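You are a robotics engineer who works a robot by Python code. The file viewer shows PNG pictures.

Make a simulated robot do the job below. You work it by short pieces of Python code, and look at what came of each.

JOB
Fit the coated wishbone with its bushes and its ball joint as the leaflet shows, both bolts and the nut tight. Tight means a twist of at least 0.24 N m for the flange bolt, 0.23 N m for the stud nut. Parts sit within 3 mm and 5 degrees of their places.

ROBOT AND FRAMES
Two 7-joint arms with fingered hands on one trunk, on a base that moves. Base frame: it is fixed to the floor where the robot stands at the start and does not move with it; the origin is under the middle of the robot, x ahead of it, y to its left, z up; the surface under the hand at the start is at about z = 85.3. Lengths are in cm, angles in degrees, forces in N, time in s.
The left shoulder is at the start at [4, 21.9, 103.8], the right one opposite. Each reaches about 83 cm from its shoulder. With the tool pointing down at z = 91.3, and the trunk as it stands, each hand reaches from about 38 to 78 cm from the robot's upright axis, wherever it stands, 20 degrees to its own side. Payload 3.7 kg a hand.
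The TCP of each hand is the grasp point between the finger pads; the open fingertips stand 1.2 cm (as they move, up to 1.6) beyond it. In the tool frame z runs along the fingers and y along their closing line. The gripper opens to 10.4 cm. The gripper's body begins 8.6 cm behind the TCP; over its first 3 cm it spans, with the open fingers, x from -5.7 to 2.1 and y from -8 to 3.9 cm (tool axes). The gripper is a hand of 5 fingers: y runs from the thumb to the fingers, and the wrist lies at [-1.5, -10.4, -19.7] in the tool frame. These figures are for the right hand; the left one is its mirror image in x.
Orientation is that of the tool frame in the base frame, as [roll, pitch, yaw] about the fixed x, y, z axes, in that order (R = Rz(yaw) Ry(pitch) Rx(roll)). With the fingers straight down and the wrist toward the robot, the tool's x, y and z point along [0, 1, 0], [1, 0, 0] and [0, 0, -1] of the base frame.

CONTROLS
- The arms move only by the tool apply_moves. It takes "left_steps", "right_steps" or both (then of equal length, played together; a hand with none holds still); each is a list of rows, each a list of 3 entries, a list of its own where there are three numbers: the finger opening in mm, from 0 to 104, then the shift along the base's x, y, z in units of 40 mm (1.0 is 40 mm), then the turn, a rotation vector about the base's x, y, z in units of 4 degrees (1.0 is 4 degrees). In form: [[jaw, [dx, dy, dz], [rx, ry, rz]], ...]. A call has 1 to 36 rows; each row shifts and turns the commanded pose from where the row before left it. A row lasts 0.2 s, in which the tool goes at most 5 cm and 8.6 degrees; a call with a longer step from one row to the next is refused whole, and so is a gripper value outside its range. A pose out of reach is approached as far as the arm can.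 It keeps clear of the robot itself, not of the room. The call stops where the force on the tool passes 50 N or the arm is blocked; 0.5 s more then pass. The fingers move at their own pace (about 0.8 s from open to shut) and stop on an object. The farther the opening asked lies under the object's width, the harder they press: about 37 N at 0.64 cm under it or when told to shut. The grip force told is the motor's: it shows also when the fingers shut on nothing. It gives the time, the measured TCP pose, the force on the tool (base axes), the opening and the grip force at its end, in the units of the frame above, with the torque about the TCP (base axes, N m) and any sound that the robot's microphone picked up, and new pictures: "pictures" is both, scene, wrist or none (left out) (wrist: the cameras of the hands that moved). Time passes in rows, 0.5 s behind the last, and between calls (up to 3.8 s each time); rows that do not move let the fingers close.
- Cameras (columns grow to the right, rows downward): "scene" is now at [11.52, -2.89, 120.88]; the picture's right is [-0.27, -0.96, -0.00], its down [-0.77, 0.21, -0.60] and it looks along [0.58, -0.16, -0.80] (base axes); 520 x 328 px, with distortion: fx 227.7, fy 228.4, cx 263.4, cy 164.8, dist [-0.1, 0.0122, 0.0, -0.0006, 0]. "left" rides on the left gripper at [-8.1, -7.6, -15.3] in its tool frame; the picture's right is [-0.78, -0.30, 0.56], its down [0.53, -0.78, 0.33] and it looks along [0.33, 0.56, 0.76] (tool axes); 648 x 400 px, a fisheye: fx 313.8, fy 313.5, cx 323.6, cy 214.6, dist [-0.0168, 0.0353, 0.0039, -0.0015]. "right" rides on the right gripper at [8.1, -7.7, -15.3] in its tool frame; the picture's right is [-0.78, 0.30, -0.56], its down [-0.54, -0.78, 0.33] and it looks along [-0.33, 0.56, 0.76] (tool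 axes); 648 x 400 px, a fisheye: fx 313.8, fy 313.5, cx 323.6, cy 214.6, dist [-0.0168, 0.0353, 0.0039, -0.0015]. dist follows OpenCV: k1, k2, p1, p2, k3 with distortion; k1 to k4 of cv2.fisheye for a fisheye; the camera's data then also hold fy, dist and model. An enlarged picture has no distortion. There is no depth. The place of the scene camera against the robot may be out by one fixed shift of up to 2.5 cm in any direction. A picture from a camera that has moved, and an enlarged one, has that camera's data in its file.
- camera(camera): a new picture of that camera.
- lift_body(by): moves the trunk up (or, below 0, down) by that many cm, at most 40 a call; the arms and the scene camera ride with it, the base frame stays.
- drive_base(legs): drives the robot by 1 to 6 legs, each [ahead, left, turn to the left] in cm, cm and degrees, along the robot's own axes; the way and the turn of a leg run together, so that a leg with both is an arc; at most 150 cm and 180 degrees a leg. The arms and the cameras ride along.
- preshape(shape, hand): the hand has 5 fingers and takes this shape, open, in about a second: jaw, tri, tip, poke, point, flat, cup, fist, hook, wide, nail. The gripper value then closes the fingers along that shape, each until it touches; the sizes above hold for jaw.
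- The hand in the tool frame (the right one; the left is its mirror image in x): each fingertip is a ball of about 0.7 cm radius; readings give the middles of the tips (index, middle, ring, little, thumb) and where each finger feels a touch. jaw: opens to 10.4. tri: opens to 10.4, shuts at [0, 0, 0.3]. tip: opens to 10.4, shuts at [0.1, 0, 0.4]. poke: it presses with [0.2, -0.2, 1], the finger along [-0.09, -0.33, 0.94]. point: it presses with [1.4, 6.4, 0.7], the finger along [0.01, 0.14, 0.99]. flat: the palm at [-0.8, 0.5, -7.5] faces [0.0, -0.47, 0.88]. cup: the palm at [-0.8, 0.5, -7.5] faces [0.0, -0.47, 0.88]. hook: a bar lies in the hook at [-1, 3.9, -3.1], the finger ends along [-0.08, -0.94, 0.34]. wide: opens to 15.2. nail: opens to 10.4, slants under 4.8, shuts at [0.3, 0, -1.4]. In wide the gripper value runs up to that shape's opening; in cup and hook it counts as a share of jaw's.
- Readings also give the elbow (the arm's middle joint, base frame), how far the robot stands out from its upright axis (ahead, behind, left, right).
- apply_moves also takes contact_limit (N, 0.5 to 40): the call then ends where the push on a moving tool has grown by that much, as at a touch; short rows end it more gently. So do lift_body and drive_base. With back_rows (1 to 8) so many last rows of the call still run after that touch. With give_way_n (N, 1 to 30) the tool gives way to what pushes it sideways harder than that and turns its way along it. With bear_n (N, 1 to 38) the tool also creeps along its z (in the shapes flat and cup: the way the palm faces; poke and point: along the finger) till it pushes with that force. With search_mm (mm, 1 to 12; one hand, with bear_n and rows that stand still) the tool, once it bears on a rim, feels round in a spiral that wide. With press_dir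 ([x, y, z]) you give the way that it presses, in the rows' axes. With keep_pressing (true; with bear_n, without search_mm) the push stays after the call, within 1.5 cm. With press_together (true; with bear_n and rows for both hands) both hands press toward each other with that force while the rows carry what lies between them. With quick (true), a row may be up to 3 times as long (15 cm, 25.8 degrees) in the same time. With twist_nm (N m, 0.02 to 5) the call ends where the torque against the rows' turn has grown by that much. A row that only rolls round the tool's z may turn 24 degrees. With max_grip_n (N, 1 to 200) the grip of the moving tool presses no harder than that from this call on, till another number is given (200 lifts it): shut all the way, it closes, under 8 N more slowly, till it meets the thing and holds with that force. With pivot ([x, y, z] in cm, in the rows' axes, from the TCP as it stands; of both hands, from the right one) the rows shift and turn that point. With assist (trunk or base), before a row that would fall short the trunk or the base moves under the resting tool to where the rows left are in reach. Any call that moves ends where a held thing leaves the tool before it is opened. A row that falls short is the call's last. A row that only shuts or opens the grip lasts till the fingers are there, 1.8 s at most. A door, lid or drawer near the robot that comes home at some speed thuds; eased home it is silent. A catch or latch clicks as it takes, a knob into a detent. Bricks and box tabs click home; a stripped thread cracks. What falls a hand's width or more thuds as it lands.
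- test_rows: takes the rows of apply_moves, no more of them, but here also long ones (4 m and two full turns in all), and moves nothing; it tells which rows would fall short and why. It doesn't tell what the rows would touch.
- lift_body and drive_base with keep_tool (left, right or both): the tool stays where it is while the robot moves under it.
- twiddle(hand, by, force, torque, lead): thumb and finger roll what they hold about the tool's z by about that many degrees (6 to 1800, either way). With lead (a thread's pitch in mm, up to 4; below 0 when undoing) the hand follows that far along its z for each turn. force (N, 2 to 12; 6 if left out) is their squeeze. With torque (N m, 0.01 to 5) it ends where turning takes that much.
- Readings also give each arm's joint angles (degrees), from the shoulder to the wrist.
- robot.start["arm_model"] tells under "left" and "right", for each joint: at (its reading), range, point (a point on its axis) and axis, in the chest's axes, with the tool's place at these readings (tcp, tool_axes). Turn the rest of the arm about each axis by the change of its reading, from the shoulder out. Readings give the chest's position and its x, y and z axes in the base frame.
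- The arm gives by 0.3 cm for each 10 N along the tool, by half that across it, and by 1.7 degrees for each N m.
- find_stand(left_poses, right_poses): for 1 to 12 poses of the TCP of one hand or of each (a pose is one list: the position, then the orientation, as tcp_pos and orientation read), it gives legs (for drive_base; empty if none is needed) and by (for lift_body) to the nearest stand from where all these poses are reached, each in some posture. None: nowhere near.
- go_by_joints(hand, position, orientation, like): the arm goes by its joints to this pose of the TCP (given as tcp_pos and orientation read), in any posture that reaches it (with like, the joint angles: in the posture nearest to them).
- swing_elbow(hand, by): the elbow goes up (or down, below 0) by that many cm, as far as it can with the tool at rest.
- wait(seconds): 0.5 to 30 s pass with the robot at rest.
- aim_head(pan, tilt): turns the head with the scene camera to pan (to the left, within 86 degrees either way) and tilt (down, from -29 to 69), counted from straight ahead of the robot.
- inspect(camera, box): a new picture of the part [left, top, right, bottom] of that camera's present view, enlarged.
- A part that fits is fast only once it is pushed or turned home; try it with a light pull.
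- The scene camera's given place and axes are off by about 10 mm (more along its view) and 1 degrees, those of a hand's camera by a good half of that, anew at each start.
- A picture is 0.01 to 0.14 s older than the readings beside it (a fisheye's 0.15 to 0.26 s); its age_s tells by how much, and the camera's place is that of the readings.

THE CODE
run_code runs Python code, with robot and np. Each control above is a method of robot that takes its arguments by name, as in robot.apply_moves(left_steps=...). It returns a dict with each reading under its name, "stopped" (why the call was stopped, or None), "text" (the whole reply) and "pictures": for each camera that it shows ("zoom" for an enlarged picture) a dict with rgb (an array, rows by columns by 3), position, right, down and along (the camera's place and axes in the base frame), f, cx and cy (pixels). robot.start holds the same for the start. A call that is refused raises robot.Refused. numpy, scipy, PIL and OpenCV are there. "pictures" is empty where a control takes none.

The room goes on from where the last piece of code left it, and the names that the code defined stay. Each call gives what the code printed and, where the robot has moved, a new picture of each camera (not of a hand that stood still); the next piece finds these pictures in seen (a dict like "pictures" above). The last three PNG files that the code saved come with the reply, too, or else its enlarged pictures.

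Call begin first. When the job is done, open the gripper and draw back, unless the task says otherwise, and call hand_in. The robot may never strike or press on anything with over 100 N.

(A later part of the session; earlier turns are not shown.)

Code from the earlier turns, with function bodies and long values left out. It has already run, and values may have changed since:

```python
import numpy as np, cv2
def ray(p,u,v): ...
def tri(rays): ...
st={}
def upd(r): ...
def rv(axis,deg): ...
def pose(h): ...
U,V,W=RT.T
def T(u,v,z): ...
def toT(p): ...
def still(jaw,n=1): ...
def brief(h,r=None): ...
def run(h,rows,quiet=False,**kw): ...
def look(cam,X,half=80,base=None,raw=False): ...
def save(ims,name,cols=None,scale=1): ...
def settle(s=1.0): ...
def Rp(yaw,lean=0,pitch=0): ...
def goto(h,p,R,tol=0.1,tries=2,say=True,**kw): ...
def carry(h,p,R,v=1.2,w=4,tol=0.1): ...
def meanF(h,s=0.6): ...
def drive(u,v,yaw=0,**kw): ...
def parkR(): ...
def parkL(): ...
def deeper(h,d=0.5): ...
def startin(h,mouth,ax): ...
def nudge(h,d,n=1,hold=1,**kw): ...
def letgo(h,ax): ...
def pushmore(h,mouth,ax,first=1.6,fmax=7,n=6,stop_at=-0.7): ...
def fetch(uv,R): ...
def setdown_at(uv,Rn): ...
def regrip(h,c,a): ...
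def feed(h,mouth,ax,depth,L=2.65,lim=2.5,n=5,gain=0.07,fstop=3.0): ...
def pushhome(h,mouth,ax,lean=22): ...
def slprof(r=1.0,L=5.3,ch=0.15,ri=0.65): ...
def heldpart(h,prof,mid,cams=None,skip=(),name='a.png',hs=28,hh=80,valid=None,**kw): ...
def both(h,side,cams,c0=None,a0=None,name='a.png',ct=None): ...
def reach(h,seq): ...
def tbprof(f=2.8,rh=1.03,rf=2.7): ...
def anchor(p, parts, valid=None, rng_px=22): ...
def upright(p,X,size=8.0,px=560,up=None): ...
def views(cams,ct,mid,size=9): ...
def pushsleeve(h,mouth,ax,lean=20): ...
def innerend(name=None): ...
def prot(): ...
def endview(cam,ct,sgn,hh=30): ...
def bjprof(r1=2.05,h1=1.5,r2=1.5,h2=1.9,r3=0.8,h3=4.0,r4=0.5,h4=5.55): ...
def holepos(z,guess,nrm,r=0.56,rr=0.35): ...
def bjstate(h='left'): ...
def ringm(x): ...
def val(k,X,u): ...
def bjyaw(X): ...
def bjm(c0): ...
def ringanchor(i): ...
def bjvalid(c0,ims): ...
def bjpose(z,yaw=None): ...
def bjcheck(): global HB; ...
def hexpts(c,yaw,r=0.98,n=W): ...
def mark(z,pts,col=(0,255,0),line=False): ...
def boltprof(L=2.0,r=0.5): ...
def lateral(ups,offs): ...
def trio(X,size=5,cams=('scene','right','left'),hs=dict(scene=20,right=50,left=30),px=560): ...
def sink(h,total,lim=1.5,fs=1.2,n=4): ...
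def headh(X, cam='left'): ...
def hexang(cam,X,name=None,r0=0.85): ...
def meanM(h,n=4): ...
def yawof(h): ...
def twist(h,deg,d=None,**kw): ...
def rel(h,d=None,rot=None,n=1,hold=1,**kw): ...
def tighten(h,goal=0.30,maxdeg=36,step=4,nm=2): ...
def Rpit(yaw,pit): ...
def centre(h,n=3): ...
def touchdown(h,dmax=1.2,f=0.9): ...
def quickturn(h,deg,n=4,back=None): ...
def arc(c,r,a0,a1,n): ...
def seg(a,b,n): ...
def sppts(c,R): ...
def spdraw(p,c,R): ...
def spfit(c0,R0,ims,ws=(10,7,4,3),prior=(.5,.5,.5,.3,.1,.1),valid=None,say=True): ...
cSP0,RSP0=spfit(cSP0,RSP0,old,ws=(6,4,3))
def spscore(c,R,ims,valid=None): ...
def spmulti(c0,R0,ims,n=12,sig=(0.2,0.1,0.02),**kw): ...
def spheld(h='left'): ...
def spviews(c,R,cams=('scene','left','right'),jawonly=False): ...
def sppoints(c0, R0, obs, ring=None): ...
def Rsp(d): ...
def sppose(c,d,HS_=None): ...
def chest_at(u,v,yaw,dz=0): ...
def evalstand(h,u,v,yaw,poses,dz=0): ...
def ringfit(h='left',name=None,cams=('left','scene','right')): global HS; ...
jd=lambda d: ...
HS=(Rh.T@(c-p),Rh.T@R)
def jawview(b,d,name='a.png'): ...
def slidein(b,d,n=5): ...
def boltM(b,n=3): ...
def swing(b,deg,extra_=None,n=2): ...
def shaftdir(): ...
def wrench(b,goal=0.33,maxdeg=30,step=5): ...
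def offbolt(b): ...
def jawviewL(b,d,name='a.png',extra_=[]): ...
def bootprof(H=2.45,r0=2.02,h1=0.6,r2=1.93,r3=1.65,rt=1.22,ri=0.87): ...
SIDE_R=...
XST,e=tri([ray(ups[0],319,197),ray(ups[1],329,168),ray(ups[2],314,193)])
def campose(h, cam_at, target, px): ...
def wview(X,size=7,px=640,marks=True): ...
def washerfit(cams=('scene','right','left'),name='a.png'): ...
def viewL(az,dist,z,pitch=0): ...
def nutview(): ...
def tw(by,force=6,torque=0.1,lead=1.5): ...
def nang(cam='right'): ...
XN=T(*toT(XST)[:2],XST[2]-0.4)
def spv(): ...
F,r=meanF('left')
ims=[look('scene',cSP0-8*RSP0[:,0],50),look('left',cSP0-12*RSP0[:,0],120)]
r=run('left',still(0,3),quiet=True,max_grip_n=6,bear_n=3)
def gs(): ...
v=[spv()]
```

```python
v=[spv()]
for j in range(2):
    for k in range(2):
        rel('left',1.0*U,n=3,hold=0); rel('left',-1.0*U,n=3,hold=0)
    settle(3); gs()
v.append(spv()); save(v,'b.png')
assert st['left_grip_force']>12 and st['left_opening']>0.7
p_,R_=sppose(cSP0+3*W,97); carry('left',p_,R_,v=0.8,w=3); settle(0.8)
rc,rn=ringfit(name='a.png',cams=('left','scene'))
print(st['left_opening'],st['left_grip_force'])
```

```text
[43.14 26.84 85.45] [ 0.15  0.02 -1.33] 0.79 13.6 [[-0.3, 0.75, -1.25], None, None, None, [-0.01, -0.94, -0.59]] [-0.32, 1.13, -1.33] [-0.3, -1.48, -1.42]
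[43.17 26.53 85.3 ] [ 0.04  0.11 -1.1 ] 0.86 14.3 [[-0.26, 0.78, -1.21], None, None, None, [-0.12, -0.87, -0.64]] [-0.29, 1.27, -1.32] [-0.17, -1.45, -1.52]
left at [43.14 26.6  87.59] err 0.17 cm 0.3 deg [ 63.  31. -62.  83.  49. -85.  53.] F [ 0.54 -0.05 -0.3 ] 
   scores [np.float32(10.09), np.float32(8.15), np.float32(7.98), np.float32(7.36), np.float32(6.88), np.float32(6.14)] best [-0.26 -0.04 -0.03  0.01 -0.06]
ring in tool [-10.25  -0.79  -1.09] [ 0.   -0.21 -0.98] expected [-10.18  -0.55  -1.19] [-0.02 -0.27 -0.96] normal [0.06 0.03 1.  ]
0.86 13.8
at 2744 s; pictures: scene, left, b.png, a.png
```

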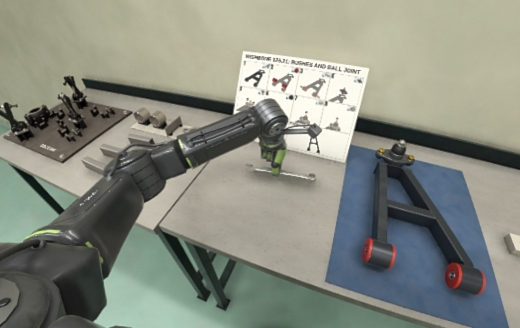

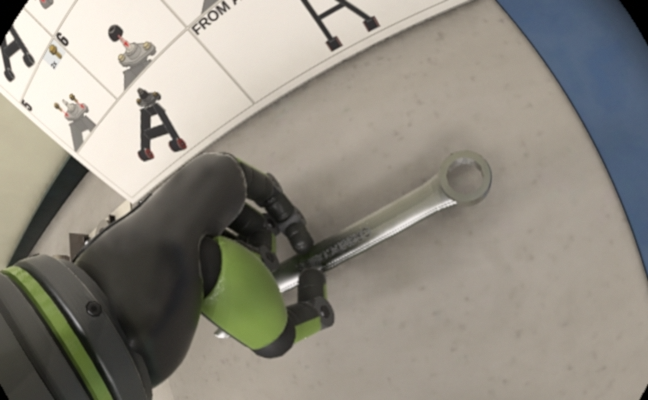

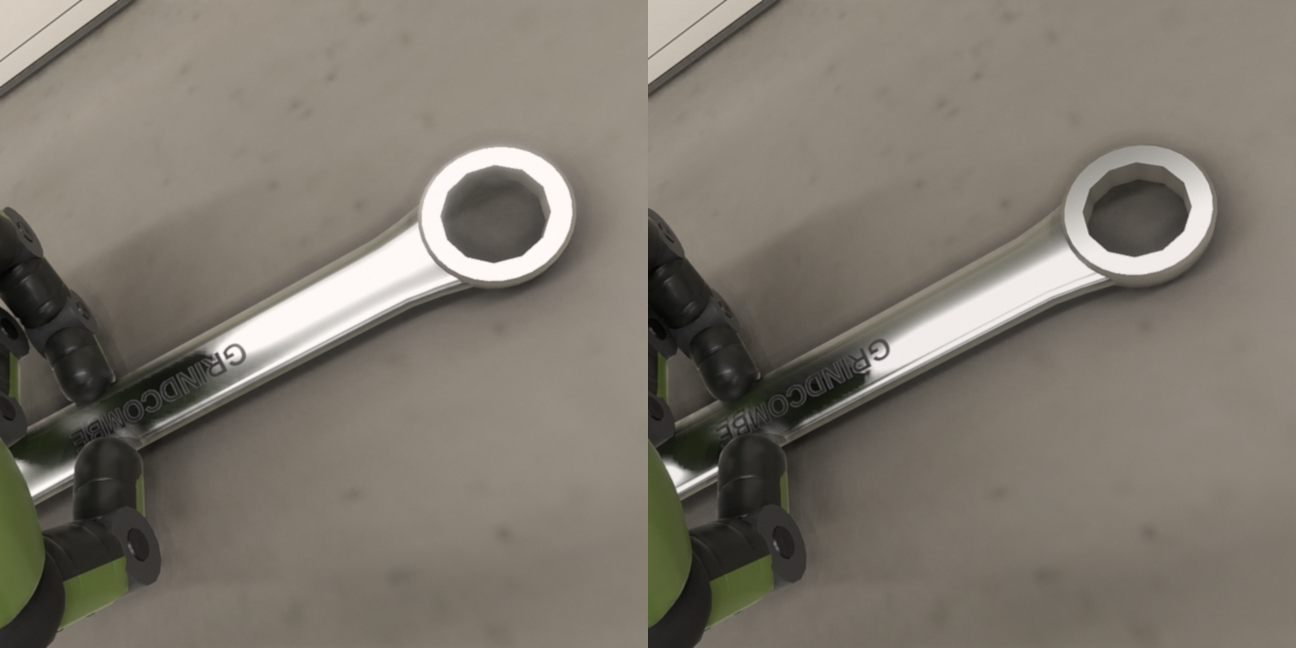

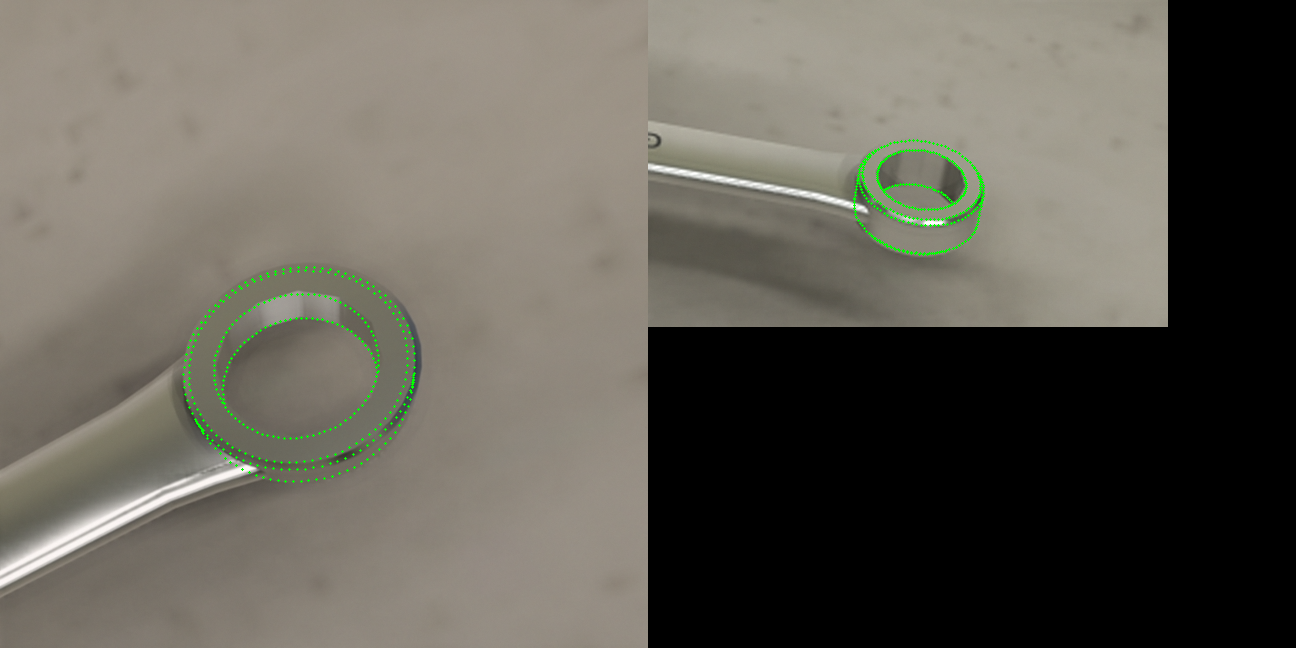

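```python
p_,R_=sppose(T(38,32,101),80); carry('left',p_,R_,v=1.2,w=3)
drive(-3,-13.4); upd(robot.aim_head(pan=3,tilt=34))
print(st['left_opening'],st['left_grip_force']); brief('right')
SIDE_R[3]=(T(69.9,-23.5,103.6),Rp(124,-85))
ok=reach('right',SIDE_R); print(ok); assert ok
for p_,R_ in SIDE_R: goto('right',p_,R_,tries=0)
settle(0.7)
ups=trio(XST-0.6*W,5,px=640); save(ups,'a.png')
a1,c1,i1=hexang('scene',XN,r0=0.82); a2,c2,i2=hexang('left',XN,r0=0.82); print(a1,toT(c1),a2,toT(c2)); save([i1,i2],'b.png')
seq=[sppose(XN+2*W-3*jd(34),34),sppose(XN,34),sppose(XN,0),sppose(XN,-30)]; print(reach('left',seq))
```

```text
left at [36.44 23.88 99.82] err 0.08 cm 0.3 deg [ 72.  35. -57. 100.  62. -98.  46.] F [-0.13 -0.25 -1.1 ] 
base (array([ -3.31, -13.46]), 0.10000000000000142) None
   > left_touch: [[-0.36, 0.68, -1.28], -, -, -, [-0.27, -1.01, -0.65]]
0.82 14.3
right t 2751.4 T [ 41.3  -49.43 103.95] F [-0.51 -0.05  0.1 ] M [ 0.01  0.   -0.01] open 2.5 grip 0.0 z [-0.  0. -1.] y [1. 0. 0.] stop None
every row is in reach
right fingertips at the last pose, as now bent (base frame): [[59.8, -40.9, 103.6], [55.6, -44.4, 104.8], [55.1, -45.0, 106.6], [54.6, -45.3, 107.7], [60.8, -44.5, 103.6]]
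True
right at [ 60.05 -40.02 102.13] err 0.14 cm 0.3 deg [ 66.  40. -42.  80.  56. -79.  28.] F [ 0.34 -1.46  1.2 ] 
right at [ 61.95 -37.91 103.94] err 0.12 cm 0.3 deg [ 72.  40. -54.  85.  54. -70. -18.] F [ 0.45  0.24 -0.2 ] 
right at [ 65.97 -30.02 104.08] err 0.09 cm 0.4 deg [ 65.  44. -63.  88.  60. -25. -65.] F [ 0.25 -0.13 -0.3 ] 
right at [ 69.91 -23.44 103.7 ] err 0.12 cm 0.3 deg [  65.   14.  -23.   32.  111.  -72. -171.] F [ 1.09 -0.5   0.8 ] 
19.0 [59.65 -6.79 96.5 ] 21.0 [59.79 -6.87 96.5 ]
every row is in reach
left fingertips at the last pose, as now bent (base frame): [[48.3, -18.7, 96.4], [49.2, -19.6, 101.1], [50.4, -20.8, 101.8], [51.4, -21.6, 102.2], [50.0, -17.1, 97.1]]
True
at 2762 s; pictures: scene, right, left, a.png, b.png
```

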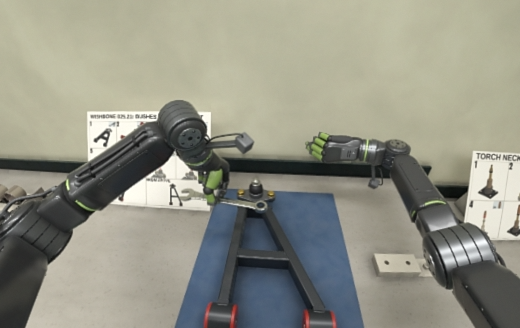

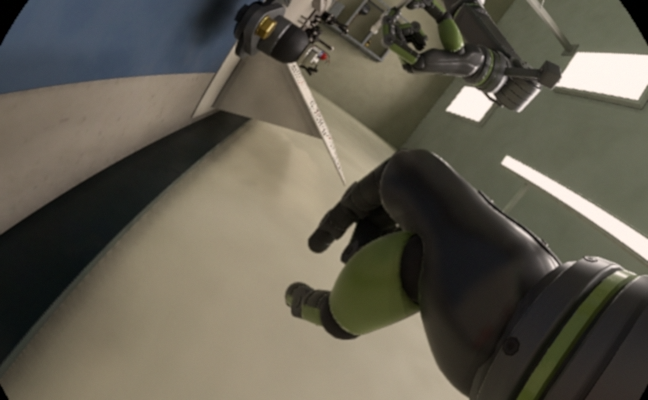

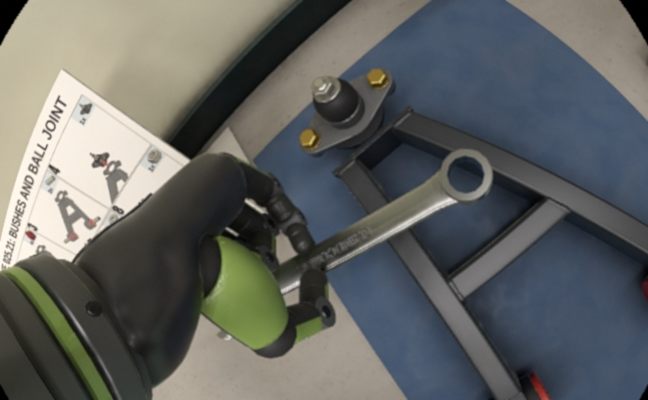

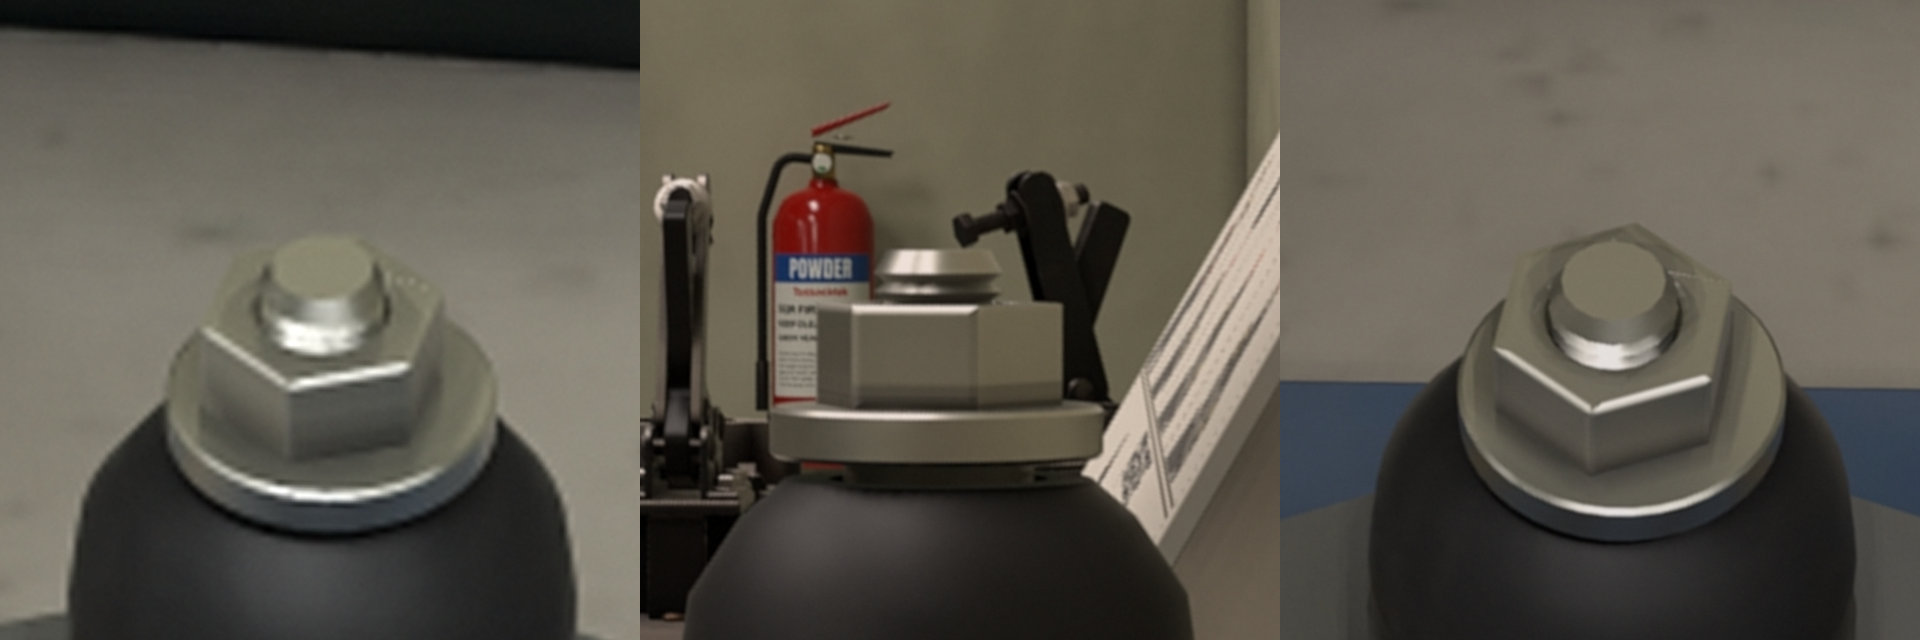

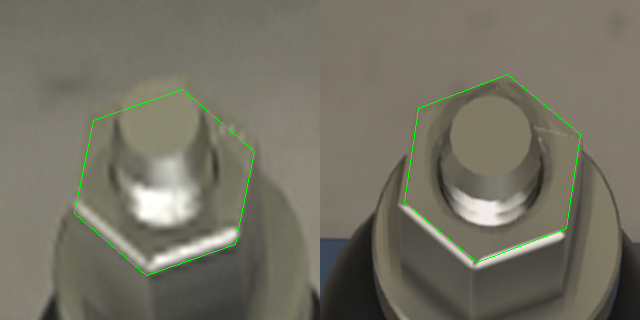

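```python
Xs2,e=tri([ray(ups[0],322,262),ray(ups[1],299,250),ray(ups[2],333,277)]); print(toT(Xs2),e)
bN=Xs2-0.41*W+0.1*W; dN=35
p_,R_=sppose(bN-4.5*jd(dN)+3*W,dN); carry('left',p_,R_,v=1.0,w=3)
p_,R_=sppose(bN-3.0*jd(dN),dN); carry('left',p_,R_,v=0.6,w=3,tol=0.07)
settle(0.8); print(st['left_opening'],st['left_grip_force'])
jawview(bN,dN)
```

```text
[59.75 -6.81 96.91] [0.06597235613987339, 0.07807198957647755, 0.04490477979360293]
left at [ 50.   -14.93  98.25] err 0.20 cm 0.3 deg [ 76.  10. -62.  75.  68. -88.   5.] F [-0.54  0.05 -0.9 ] 
left at [ 50.92 -13.79  95.44] err 0.03 cm 0.5 deg [ 73.  11. -63.  73.  67. -85.   2.] F [ 0.38  0.12 -1.6 ] 
0.82 14.5
model: jaw centre from bolt: along -2.98 right -0.07 up 0.04
at 2770 s; pictures: scene, left, a.png
```

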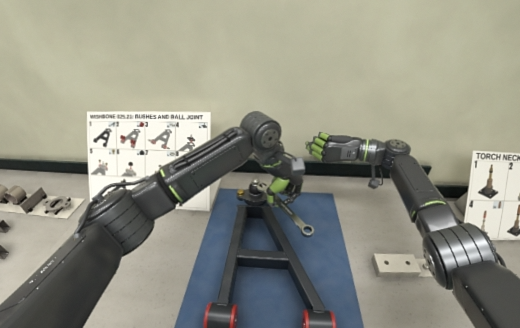

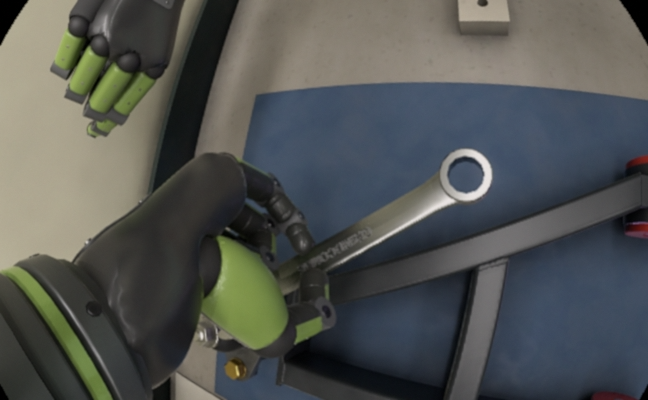

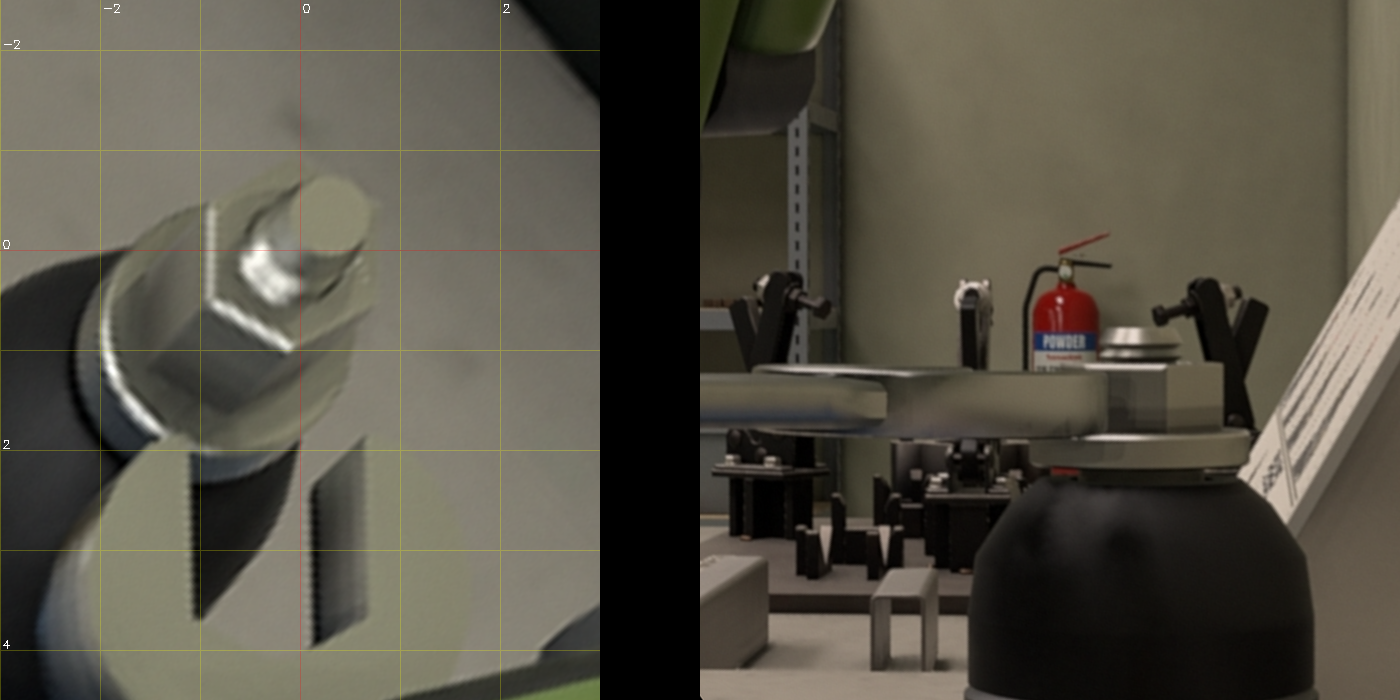

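```python
HS_old=HS
c,R=spheld(); ex=jd(dN); ey=np.cross(ex,W)
c_=c-0.2*W-0.03*ey; R_=rv(W,1.5)@rv(ex,2.5)@R
p,Rh=pose('left'); HS=(Rh.T@(c_-p),Rh.T@R_)
p_,R_=sppose(bN-2.7*ex,dN); carry('left',p_,R_,v=0.4,w=2,tol=0.07)
settle(0.8); jawview(bN,dN)
```

```text
left at [ 51.22 -13.6   95.59] err 0.23 cm 0.2 deg [ 72.  13. -62.  76.  66. -83.   1.] F [ 0.35 -0.1  -1.2 ] 
model: jaw centre from bolt: along -2.73 right 0.20 up 0.07
at 2773 s; pictures: scene, a.png
```

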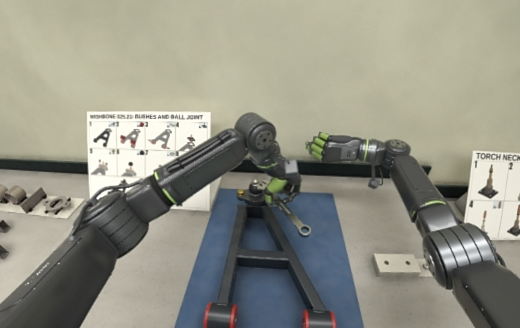

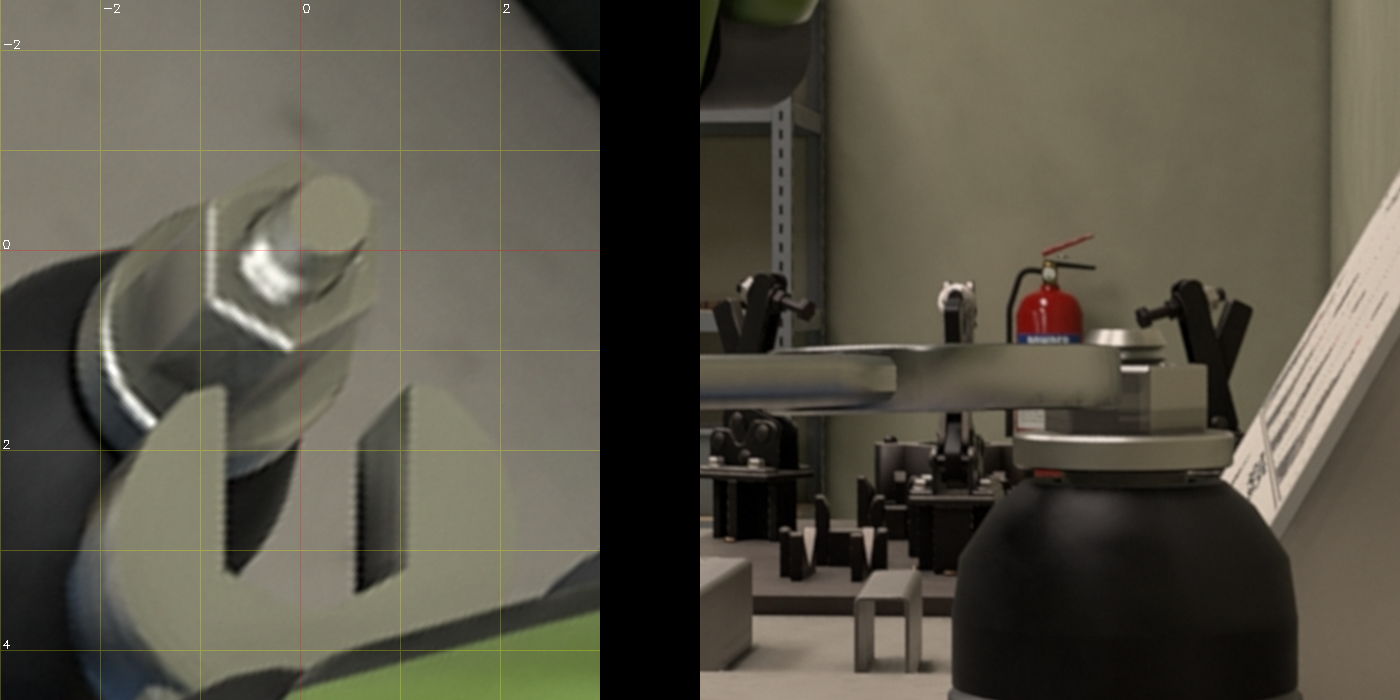

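```python
rel('left',-0.14*W-0.06*ey,n=1)
slidein(bN,dN)
settle(0.5); jawview(bN,dN); print(st['left_opening'],st['left_grip_force'])
```

```text
remaining 0.88 F along 1.02 right 0.16 up 0.36 stop
   remaining 0.65 F along 0.10 right 0.27 up 0.15 stop
   remaining 0.49 F along -0.32 right 0.34 up 0.20 stop
   remaining 0.14 F along -1.75 right 0.44 up 0.00 
model: jaw centre from bolt: along -0.14 right 0.13 up 0.14
0.82 14.0
at 2784 s; pictures: scene, left, a.png
```

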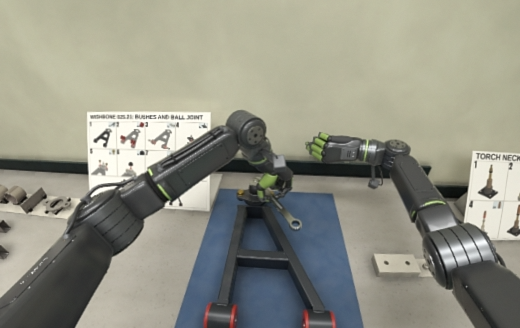

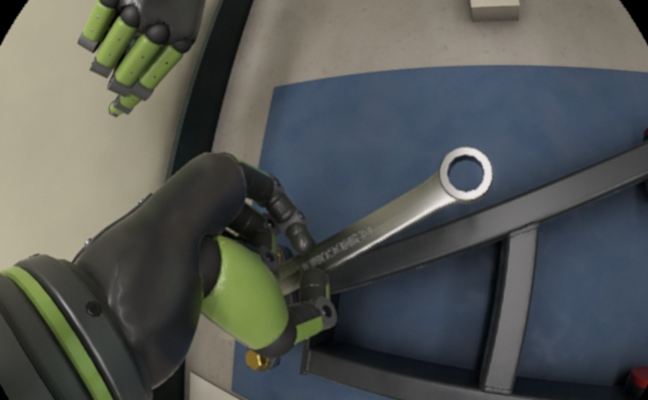

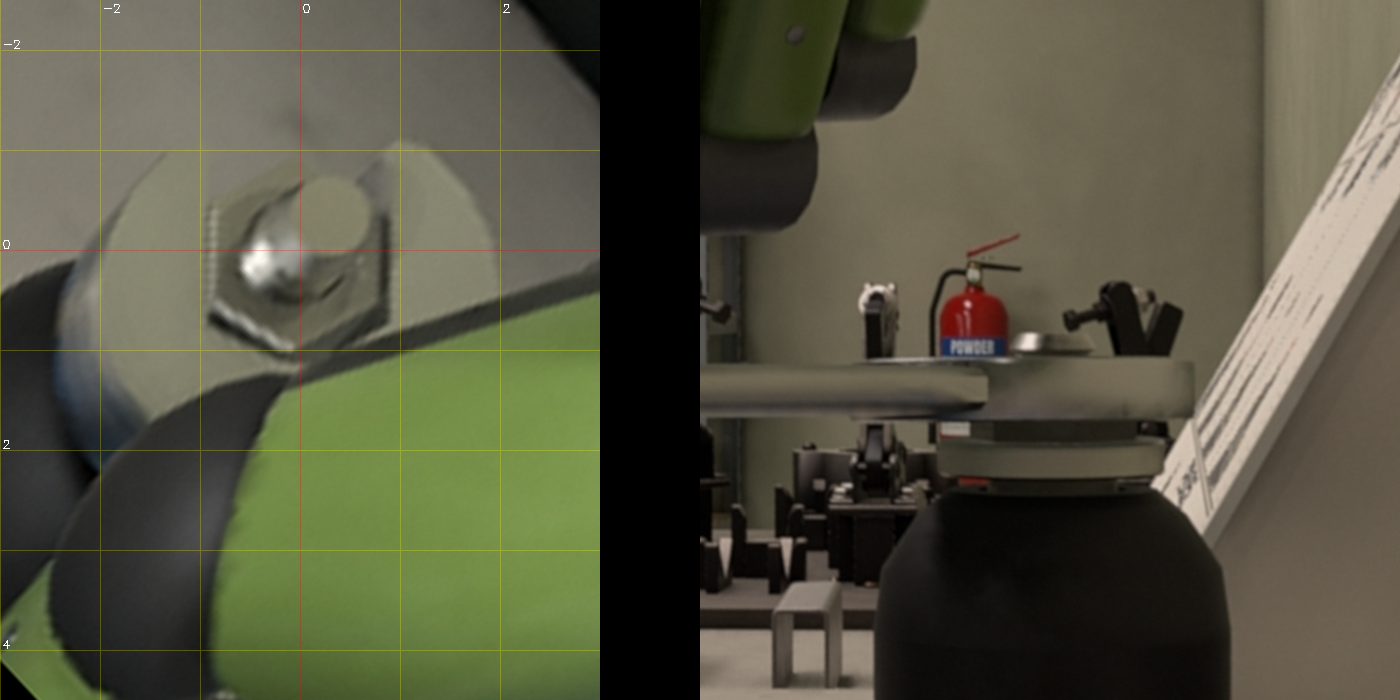

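```python
rel('left',-0.05*W-0.05*ex)
logN=wrench(bN,goal=0.24,maxdeg=40,step=2.6)
settle(0.5); jawview(bN,shaftdir())
```

```text
turned 0.0 twist 0.037 F along -1.44 across 0.25 up -0.28 open 0.82
   turned 2.6 twist 0.121 F along 2.47 across 0.80 up 0.26 open 0.82
   turned 5.1 twist 0.116 F along 0.58 across 0.74 up 0.42 open 0.81
   turned 7.8 twist 0.153 F along -2.08 across 1.57 up 0.64 open 0.82
   turned 10.5 twist 0.158 F along -1.33 across 1.41 up 0.51 open 0.82
   turned 13.1 twist 0.150 F along 2.02 across 1.50 up 0.54 open 0.82
   turned 15.8 twist 0.153 F along -1.35 across 1.76 up 0.59 open 0.82
   turned 18.2 twist 0.161 F along 0.11 across 1.91 up 0.25 open 0.91
   turned 20.9 twist 0.191 F along -1.40 across 2.34 up 0.45 open 0.91
   turned 22.3 twist 0.190 F along -2.23 across 1.99 up 0.60 open 0.91
   turned 23.5 twist 0.214 F along -0.30 across 1.84 up 0.38 open 0.9
   turned 24.5 twist 0.240 F along -1.53 across 2.29 up 0.33 open 0.9
   turned 25.9 twist 0.209 F along -1.39 across 1.78 up 0.49 open 0.9
   turned 27.3 twist 0.218 F along 1.42 across 1.86 up 0.08 open 0.9
   turned 28.7 twist 0.238 F along -1.47 across 2.20 up 0.65 open 0.9
   turned 29.9 twist 0.236 F along -1.25 across 2.00 up 0.18 open 0.9
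   turned 31.0 twist 0.253 F along -1.63 across 2.18 up 0.64 open 0.9
model: jaw centre from bolt: along -0.23 right 0.02 up 0.09
at 2847 s; pictures: scene, left, a.png
```

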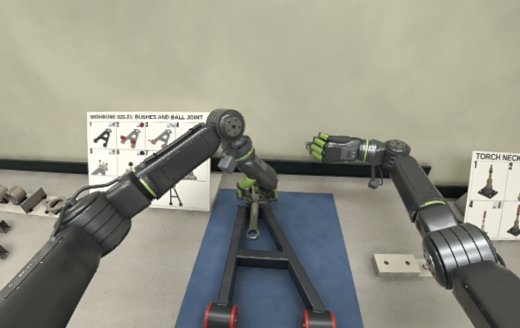

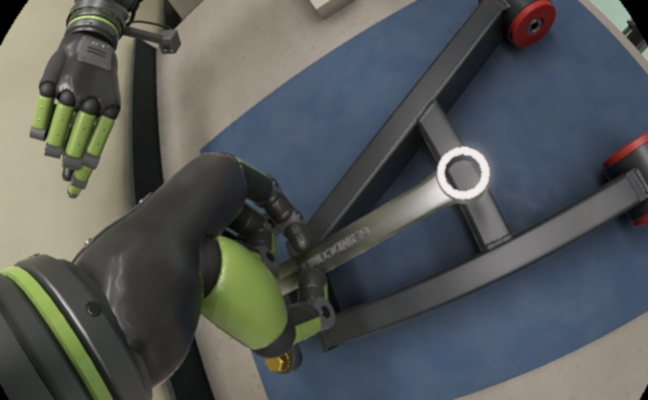

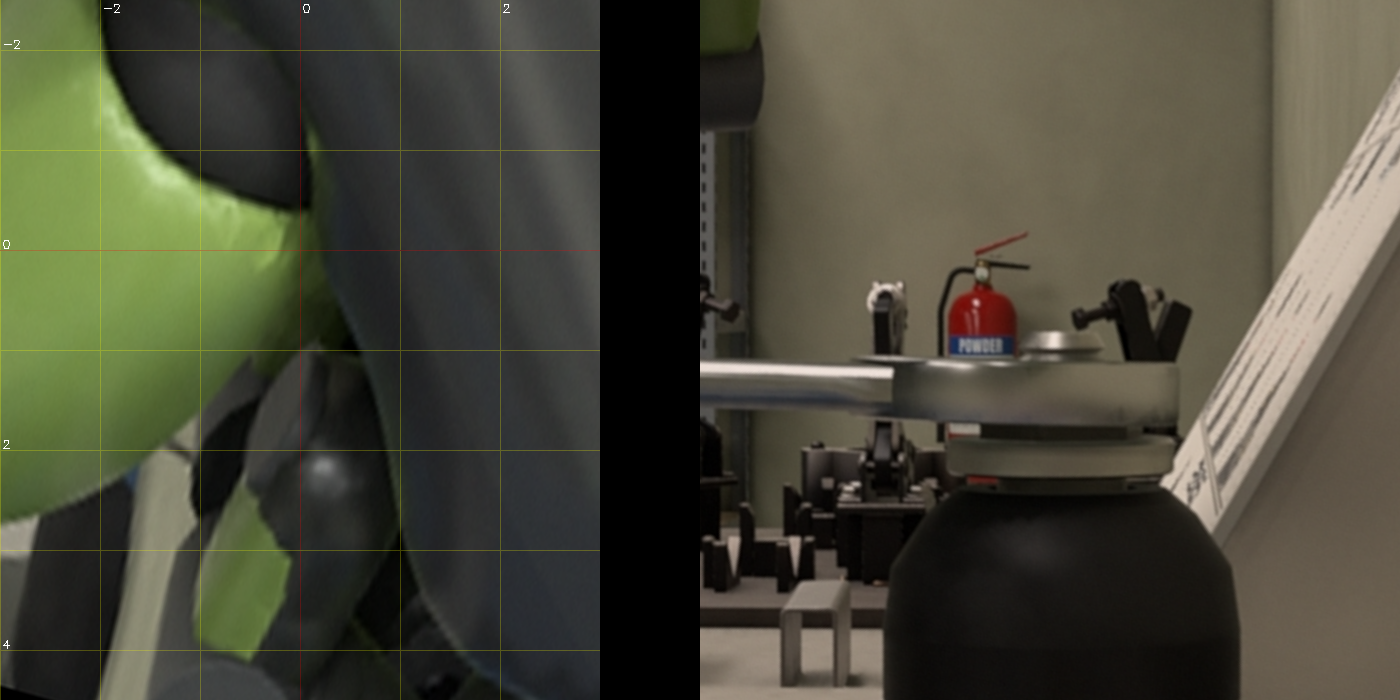

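```python
logN2=wrench(bN,goal=0.33,maxdeg=24,step=2.6)
print(shaftdir(),boltM(bN,6)[0])
settle(0.5); jawview(bN,shaftdir())
```

```text
turned -0.1 twist 0.250 F along 1.45 across 2.02 up 0.55 open 0.91
   turned 2.5 twist 0.248 F along 2.86 across 2.58 up 0.51 open 0.91
   turned 5.4 twist 0.280 F along 0.95 across 3.07 up 0.78 open 0.91
   turned 6.9 twist 0.197 F along -2.02 across 2.90 up 0.10 open 0.91
-2.911477777830285 0.21731363662616143
model: jaw centre from bolt: along -0.18 right 0.04 up 0.03
at 2865 s; pictures: scene, left, a.png
```

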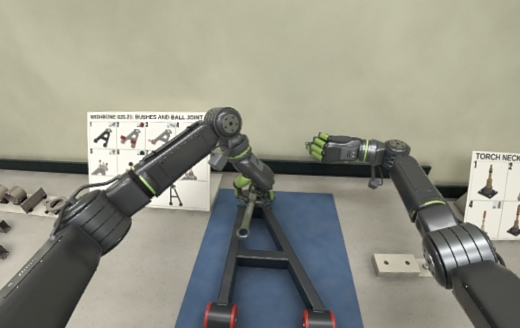

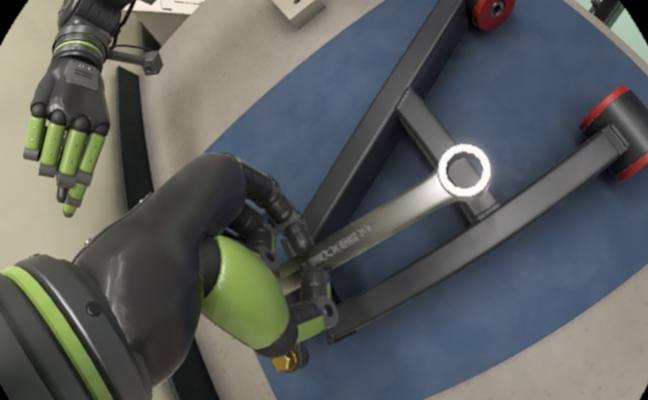

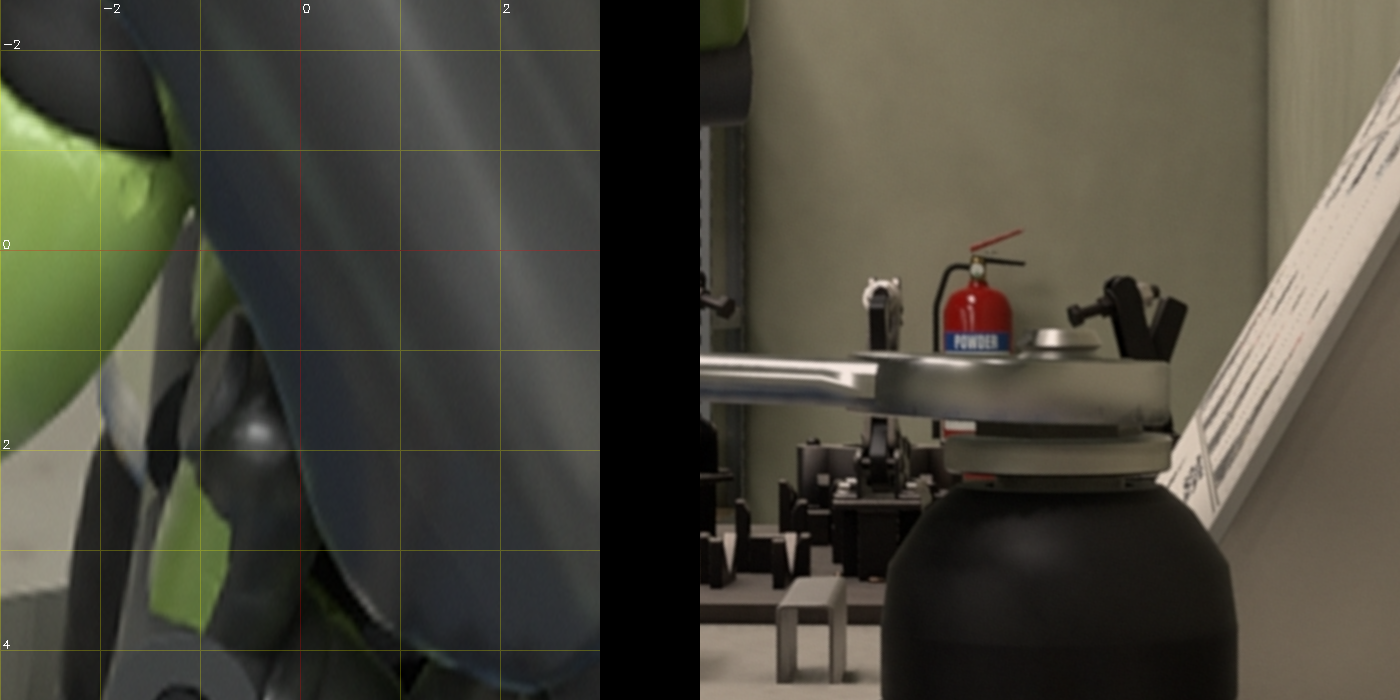

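```python
rel('left',-0.12*W)
def wrench2(b,goal,maxdeg,step=1.3):
    d0=shaftdir(); log=[]
    while True:
        t,F=boltM(b,5); x=spheld()[1][:,0]; x=x-(x@W)*W
        print('   dir %.1f'%shaftdir(),'twist %.3f'%t,'F along %.2f across %.2f up %.2f'%(F@x,F@np.cross(x,W),F@W+1.3),'open',st['left_opening'],st['left_grip_force'])
        log.append((shaftdir(),t))
        if t>=goal or d0-shaftdir()>=maxdeg-0.3 or st['left_opening']<0.5 or st['left_grip_force']<10: return log
        e=np.clip((F@x+0.6)*0.015,-0.04,0.04)*x
        r=swing(b,step,e)
        if r['stopped'] or 'heard' in r['text']: return log
logN3=wrench2(bN,0.33,9)
settle(0.5); jawview(bN,shaftdir())
```

```text
dir -2.7 twist 0.228 F along -5.50 across 2.01 up 0.57 open 0.92 14.1
   dir -4.0 twist 0.294 F along -3.58 across 2.28 up 0.36 open 0.93 13.7
   dir -5.3 twist 0.326 F along -2.54 across 2.57 up 0.29 open 0.93 13.8
   dir -6.5 twist 0.325 F along -2.30 across 2.55 up 0.22 open 0.93 13.7
   dir -7.9 twist 0.308 F along -2.32 across 2.66 up 0.27 open 0.93 14.3
   dir -9.2 twist 0.371 F along -1.84 across 3.24 up 0.21 open 0.93 14.0
model: jaw centre from bolt: along -0.33 right 0.01 up -0.13
at 2885 s; pictures: scene, left, a.png
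```

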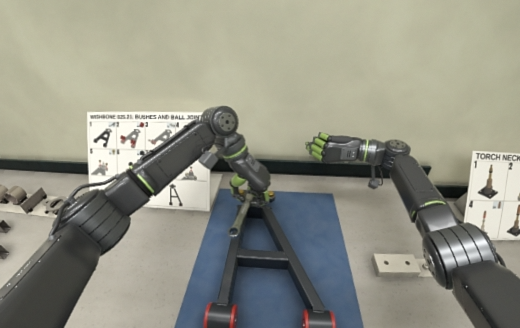

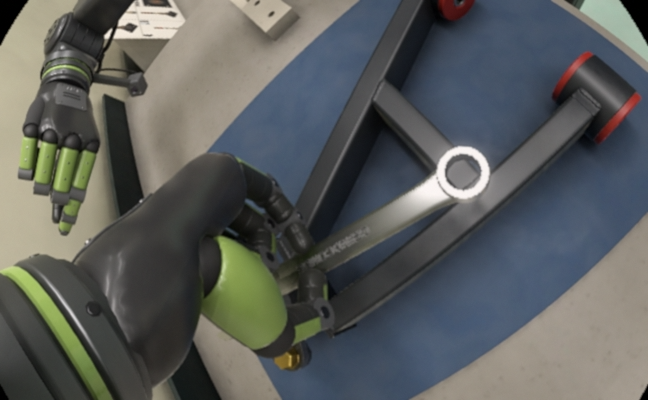

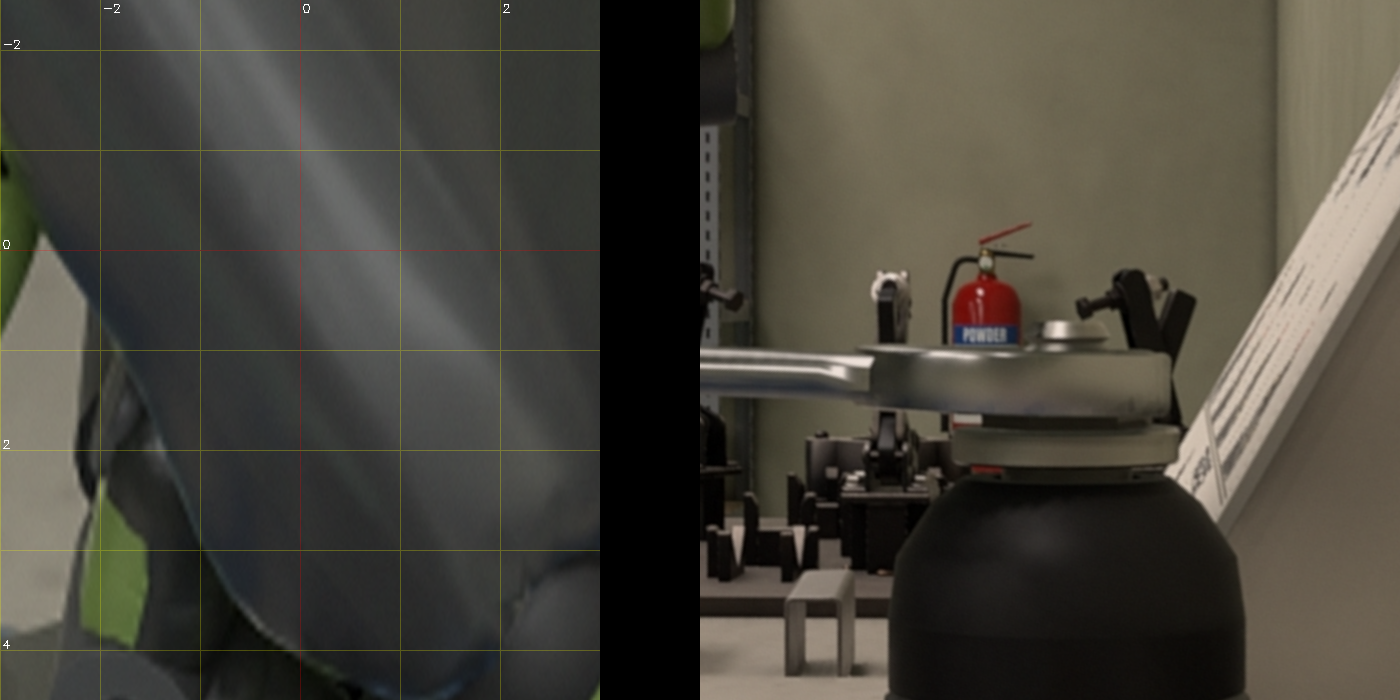

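```python
print('hold',boltM(bN,8)[0])
offbolt(bN)
print(st['left_opening'],st['left_grip_force'])
c,R=spheld(); p_,R_=sppose(c-7*U+3*W+3*V,30); carry('left',p_,R_,v=1.0,w=3)
p_,R_=sppose(T(46,8,101),75); carry('left',p_,R_,v=1.0,w=3)
settle(0.8)
ups=trio(XST-0.6*W,5,px=640); save(ups,'a.png')
a1,c1,i1=hexang('scene',XN,r0=0.82); a2,c2,i2=hexang('left',XN,r0=0.82); print(a1,toT(c1),a2,toT(c2)); save([i1,i2],'b.png')
```

```text
hold 0.31112222475080376
   unload: twist 0.304
   unload: twist 0.036
   off stopped in row 3 (left hand): the force on the tool changed by as much as was asked; the commanded pose now lies on the row's line, as far along as the tool got
Traceback (most recent call last):
  File "code280", line 2, in <module>
    offbolt(bN)
    ~~~~~~~^^^^
  File "code199", line 7, in offbolt
    if r['stopped']: raise RuntimeError('jaw stuck')
                     ^^^^^^^^^^^^^^^^^^^^^^^^^^^^^^^
RuntimeError: jaw stuck
at 2893 s; pictures: scene, left
```

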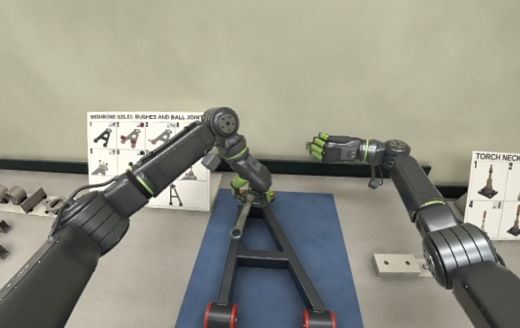

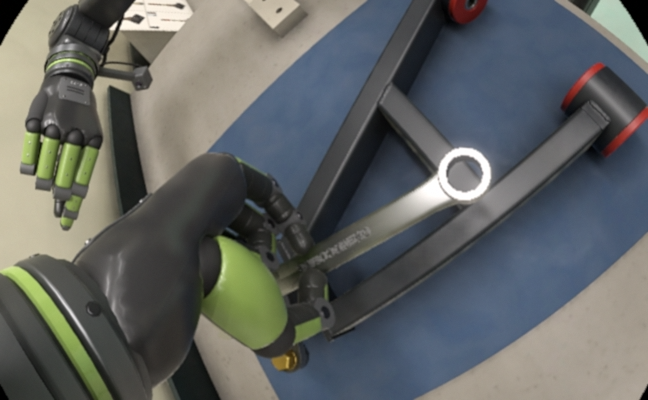

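```python
t,F=boltM(bN,3); ex=jd(shaftdir()); ey=np.cross(ex,W); print('twist %.3f along %.2f right %.2f up %.2f'%(t,F@ex,F@ey,F@W+1.3),shaftdir(),st['left_opening'],st['left_grip_force'])
jawview(bN,shaftdir())
```

```text
twist 0.120 along -2.84 right 0.33 up 0.19 -7.008914157340026 0.92 13.6
model: jaw centre from bolt: along -0.41 right 0.07 up -0.07
at 2894 s; pictures: scene, a.png
```

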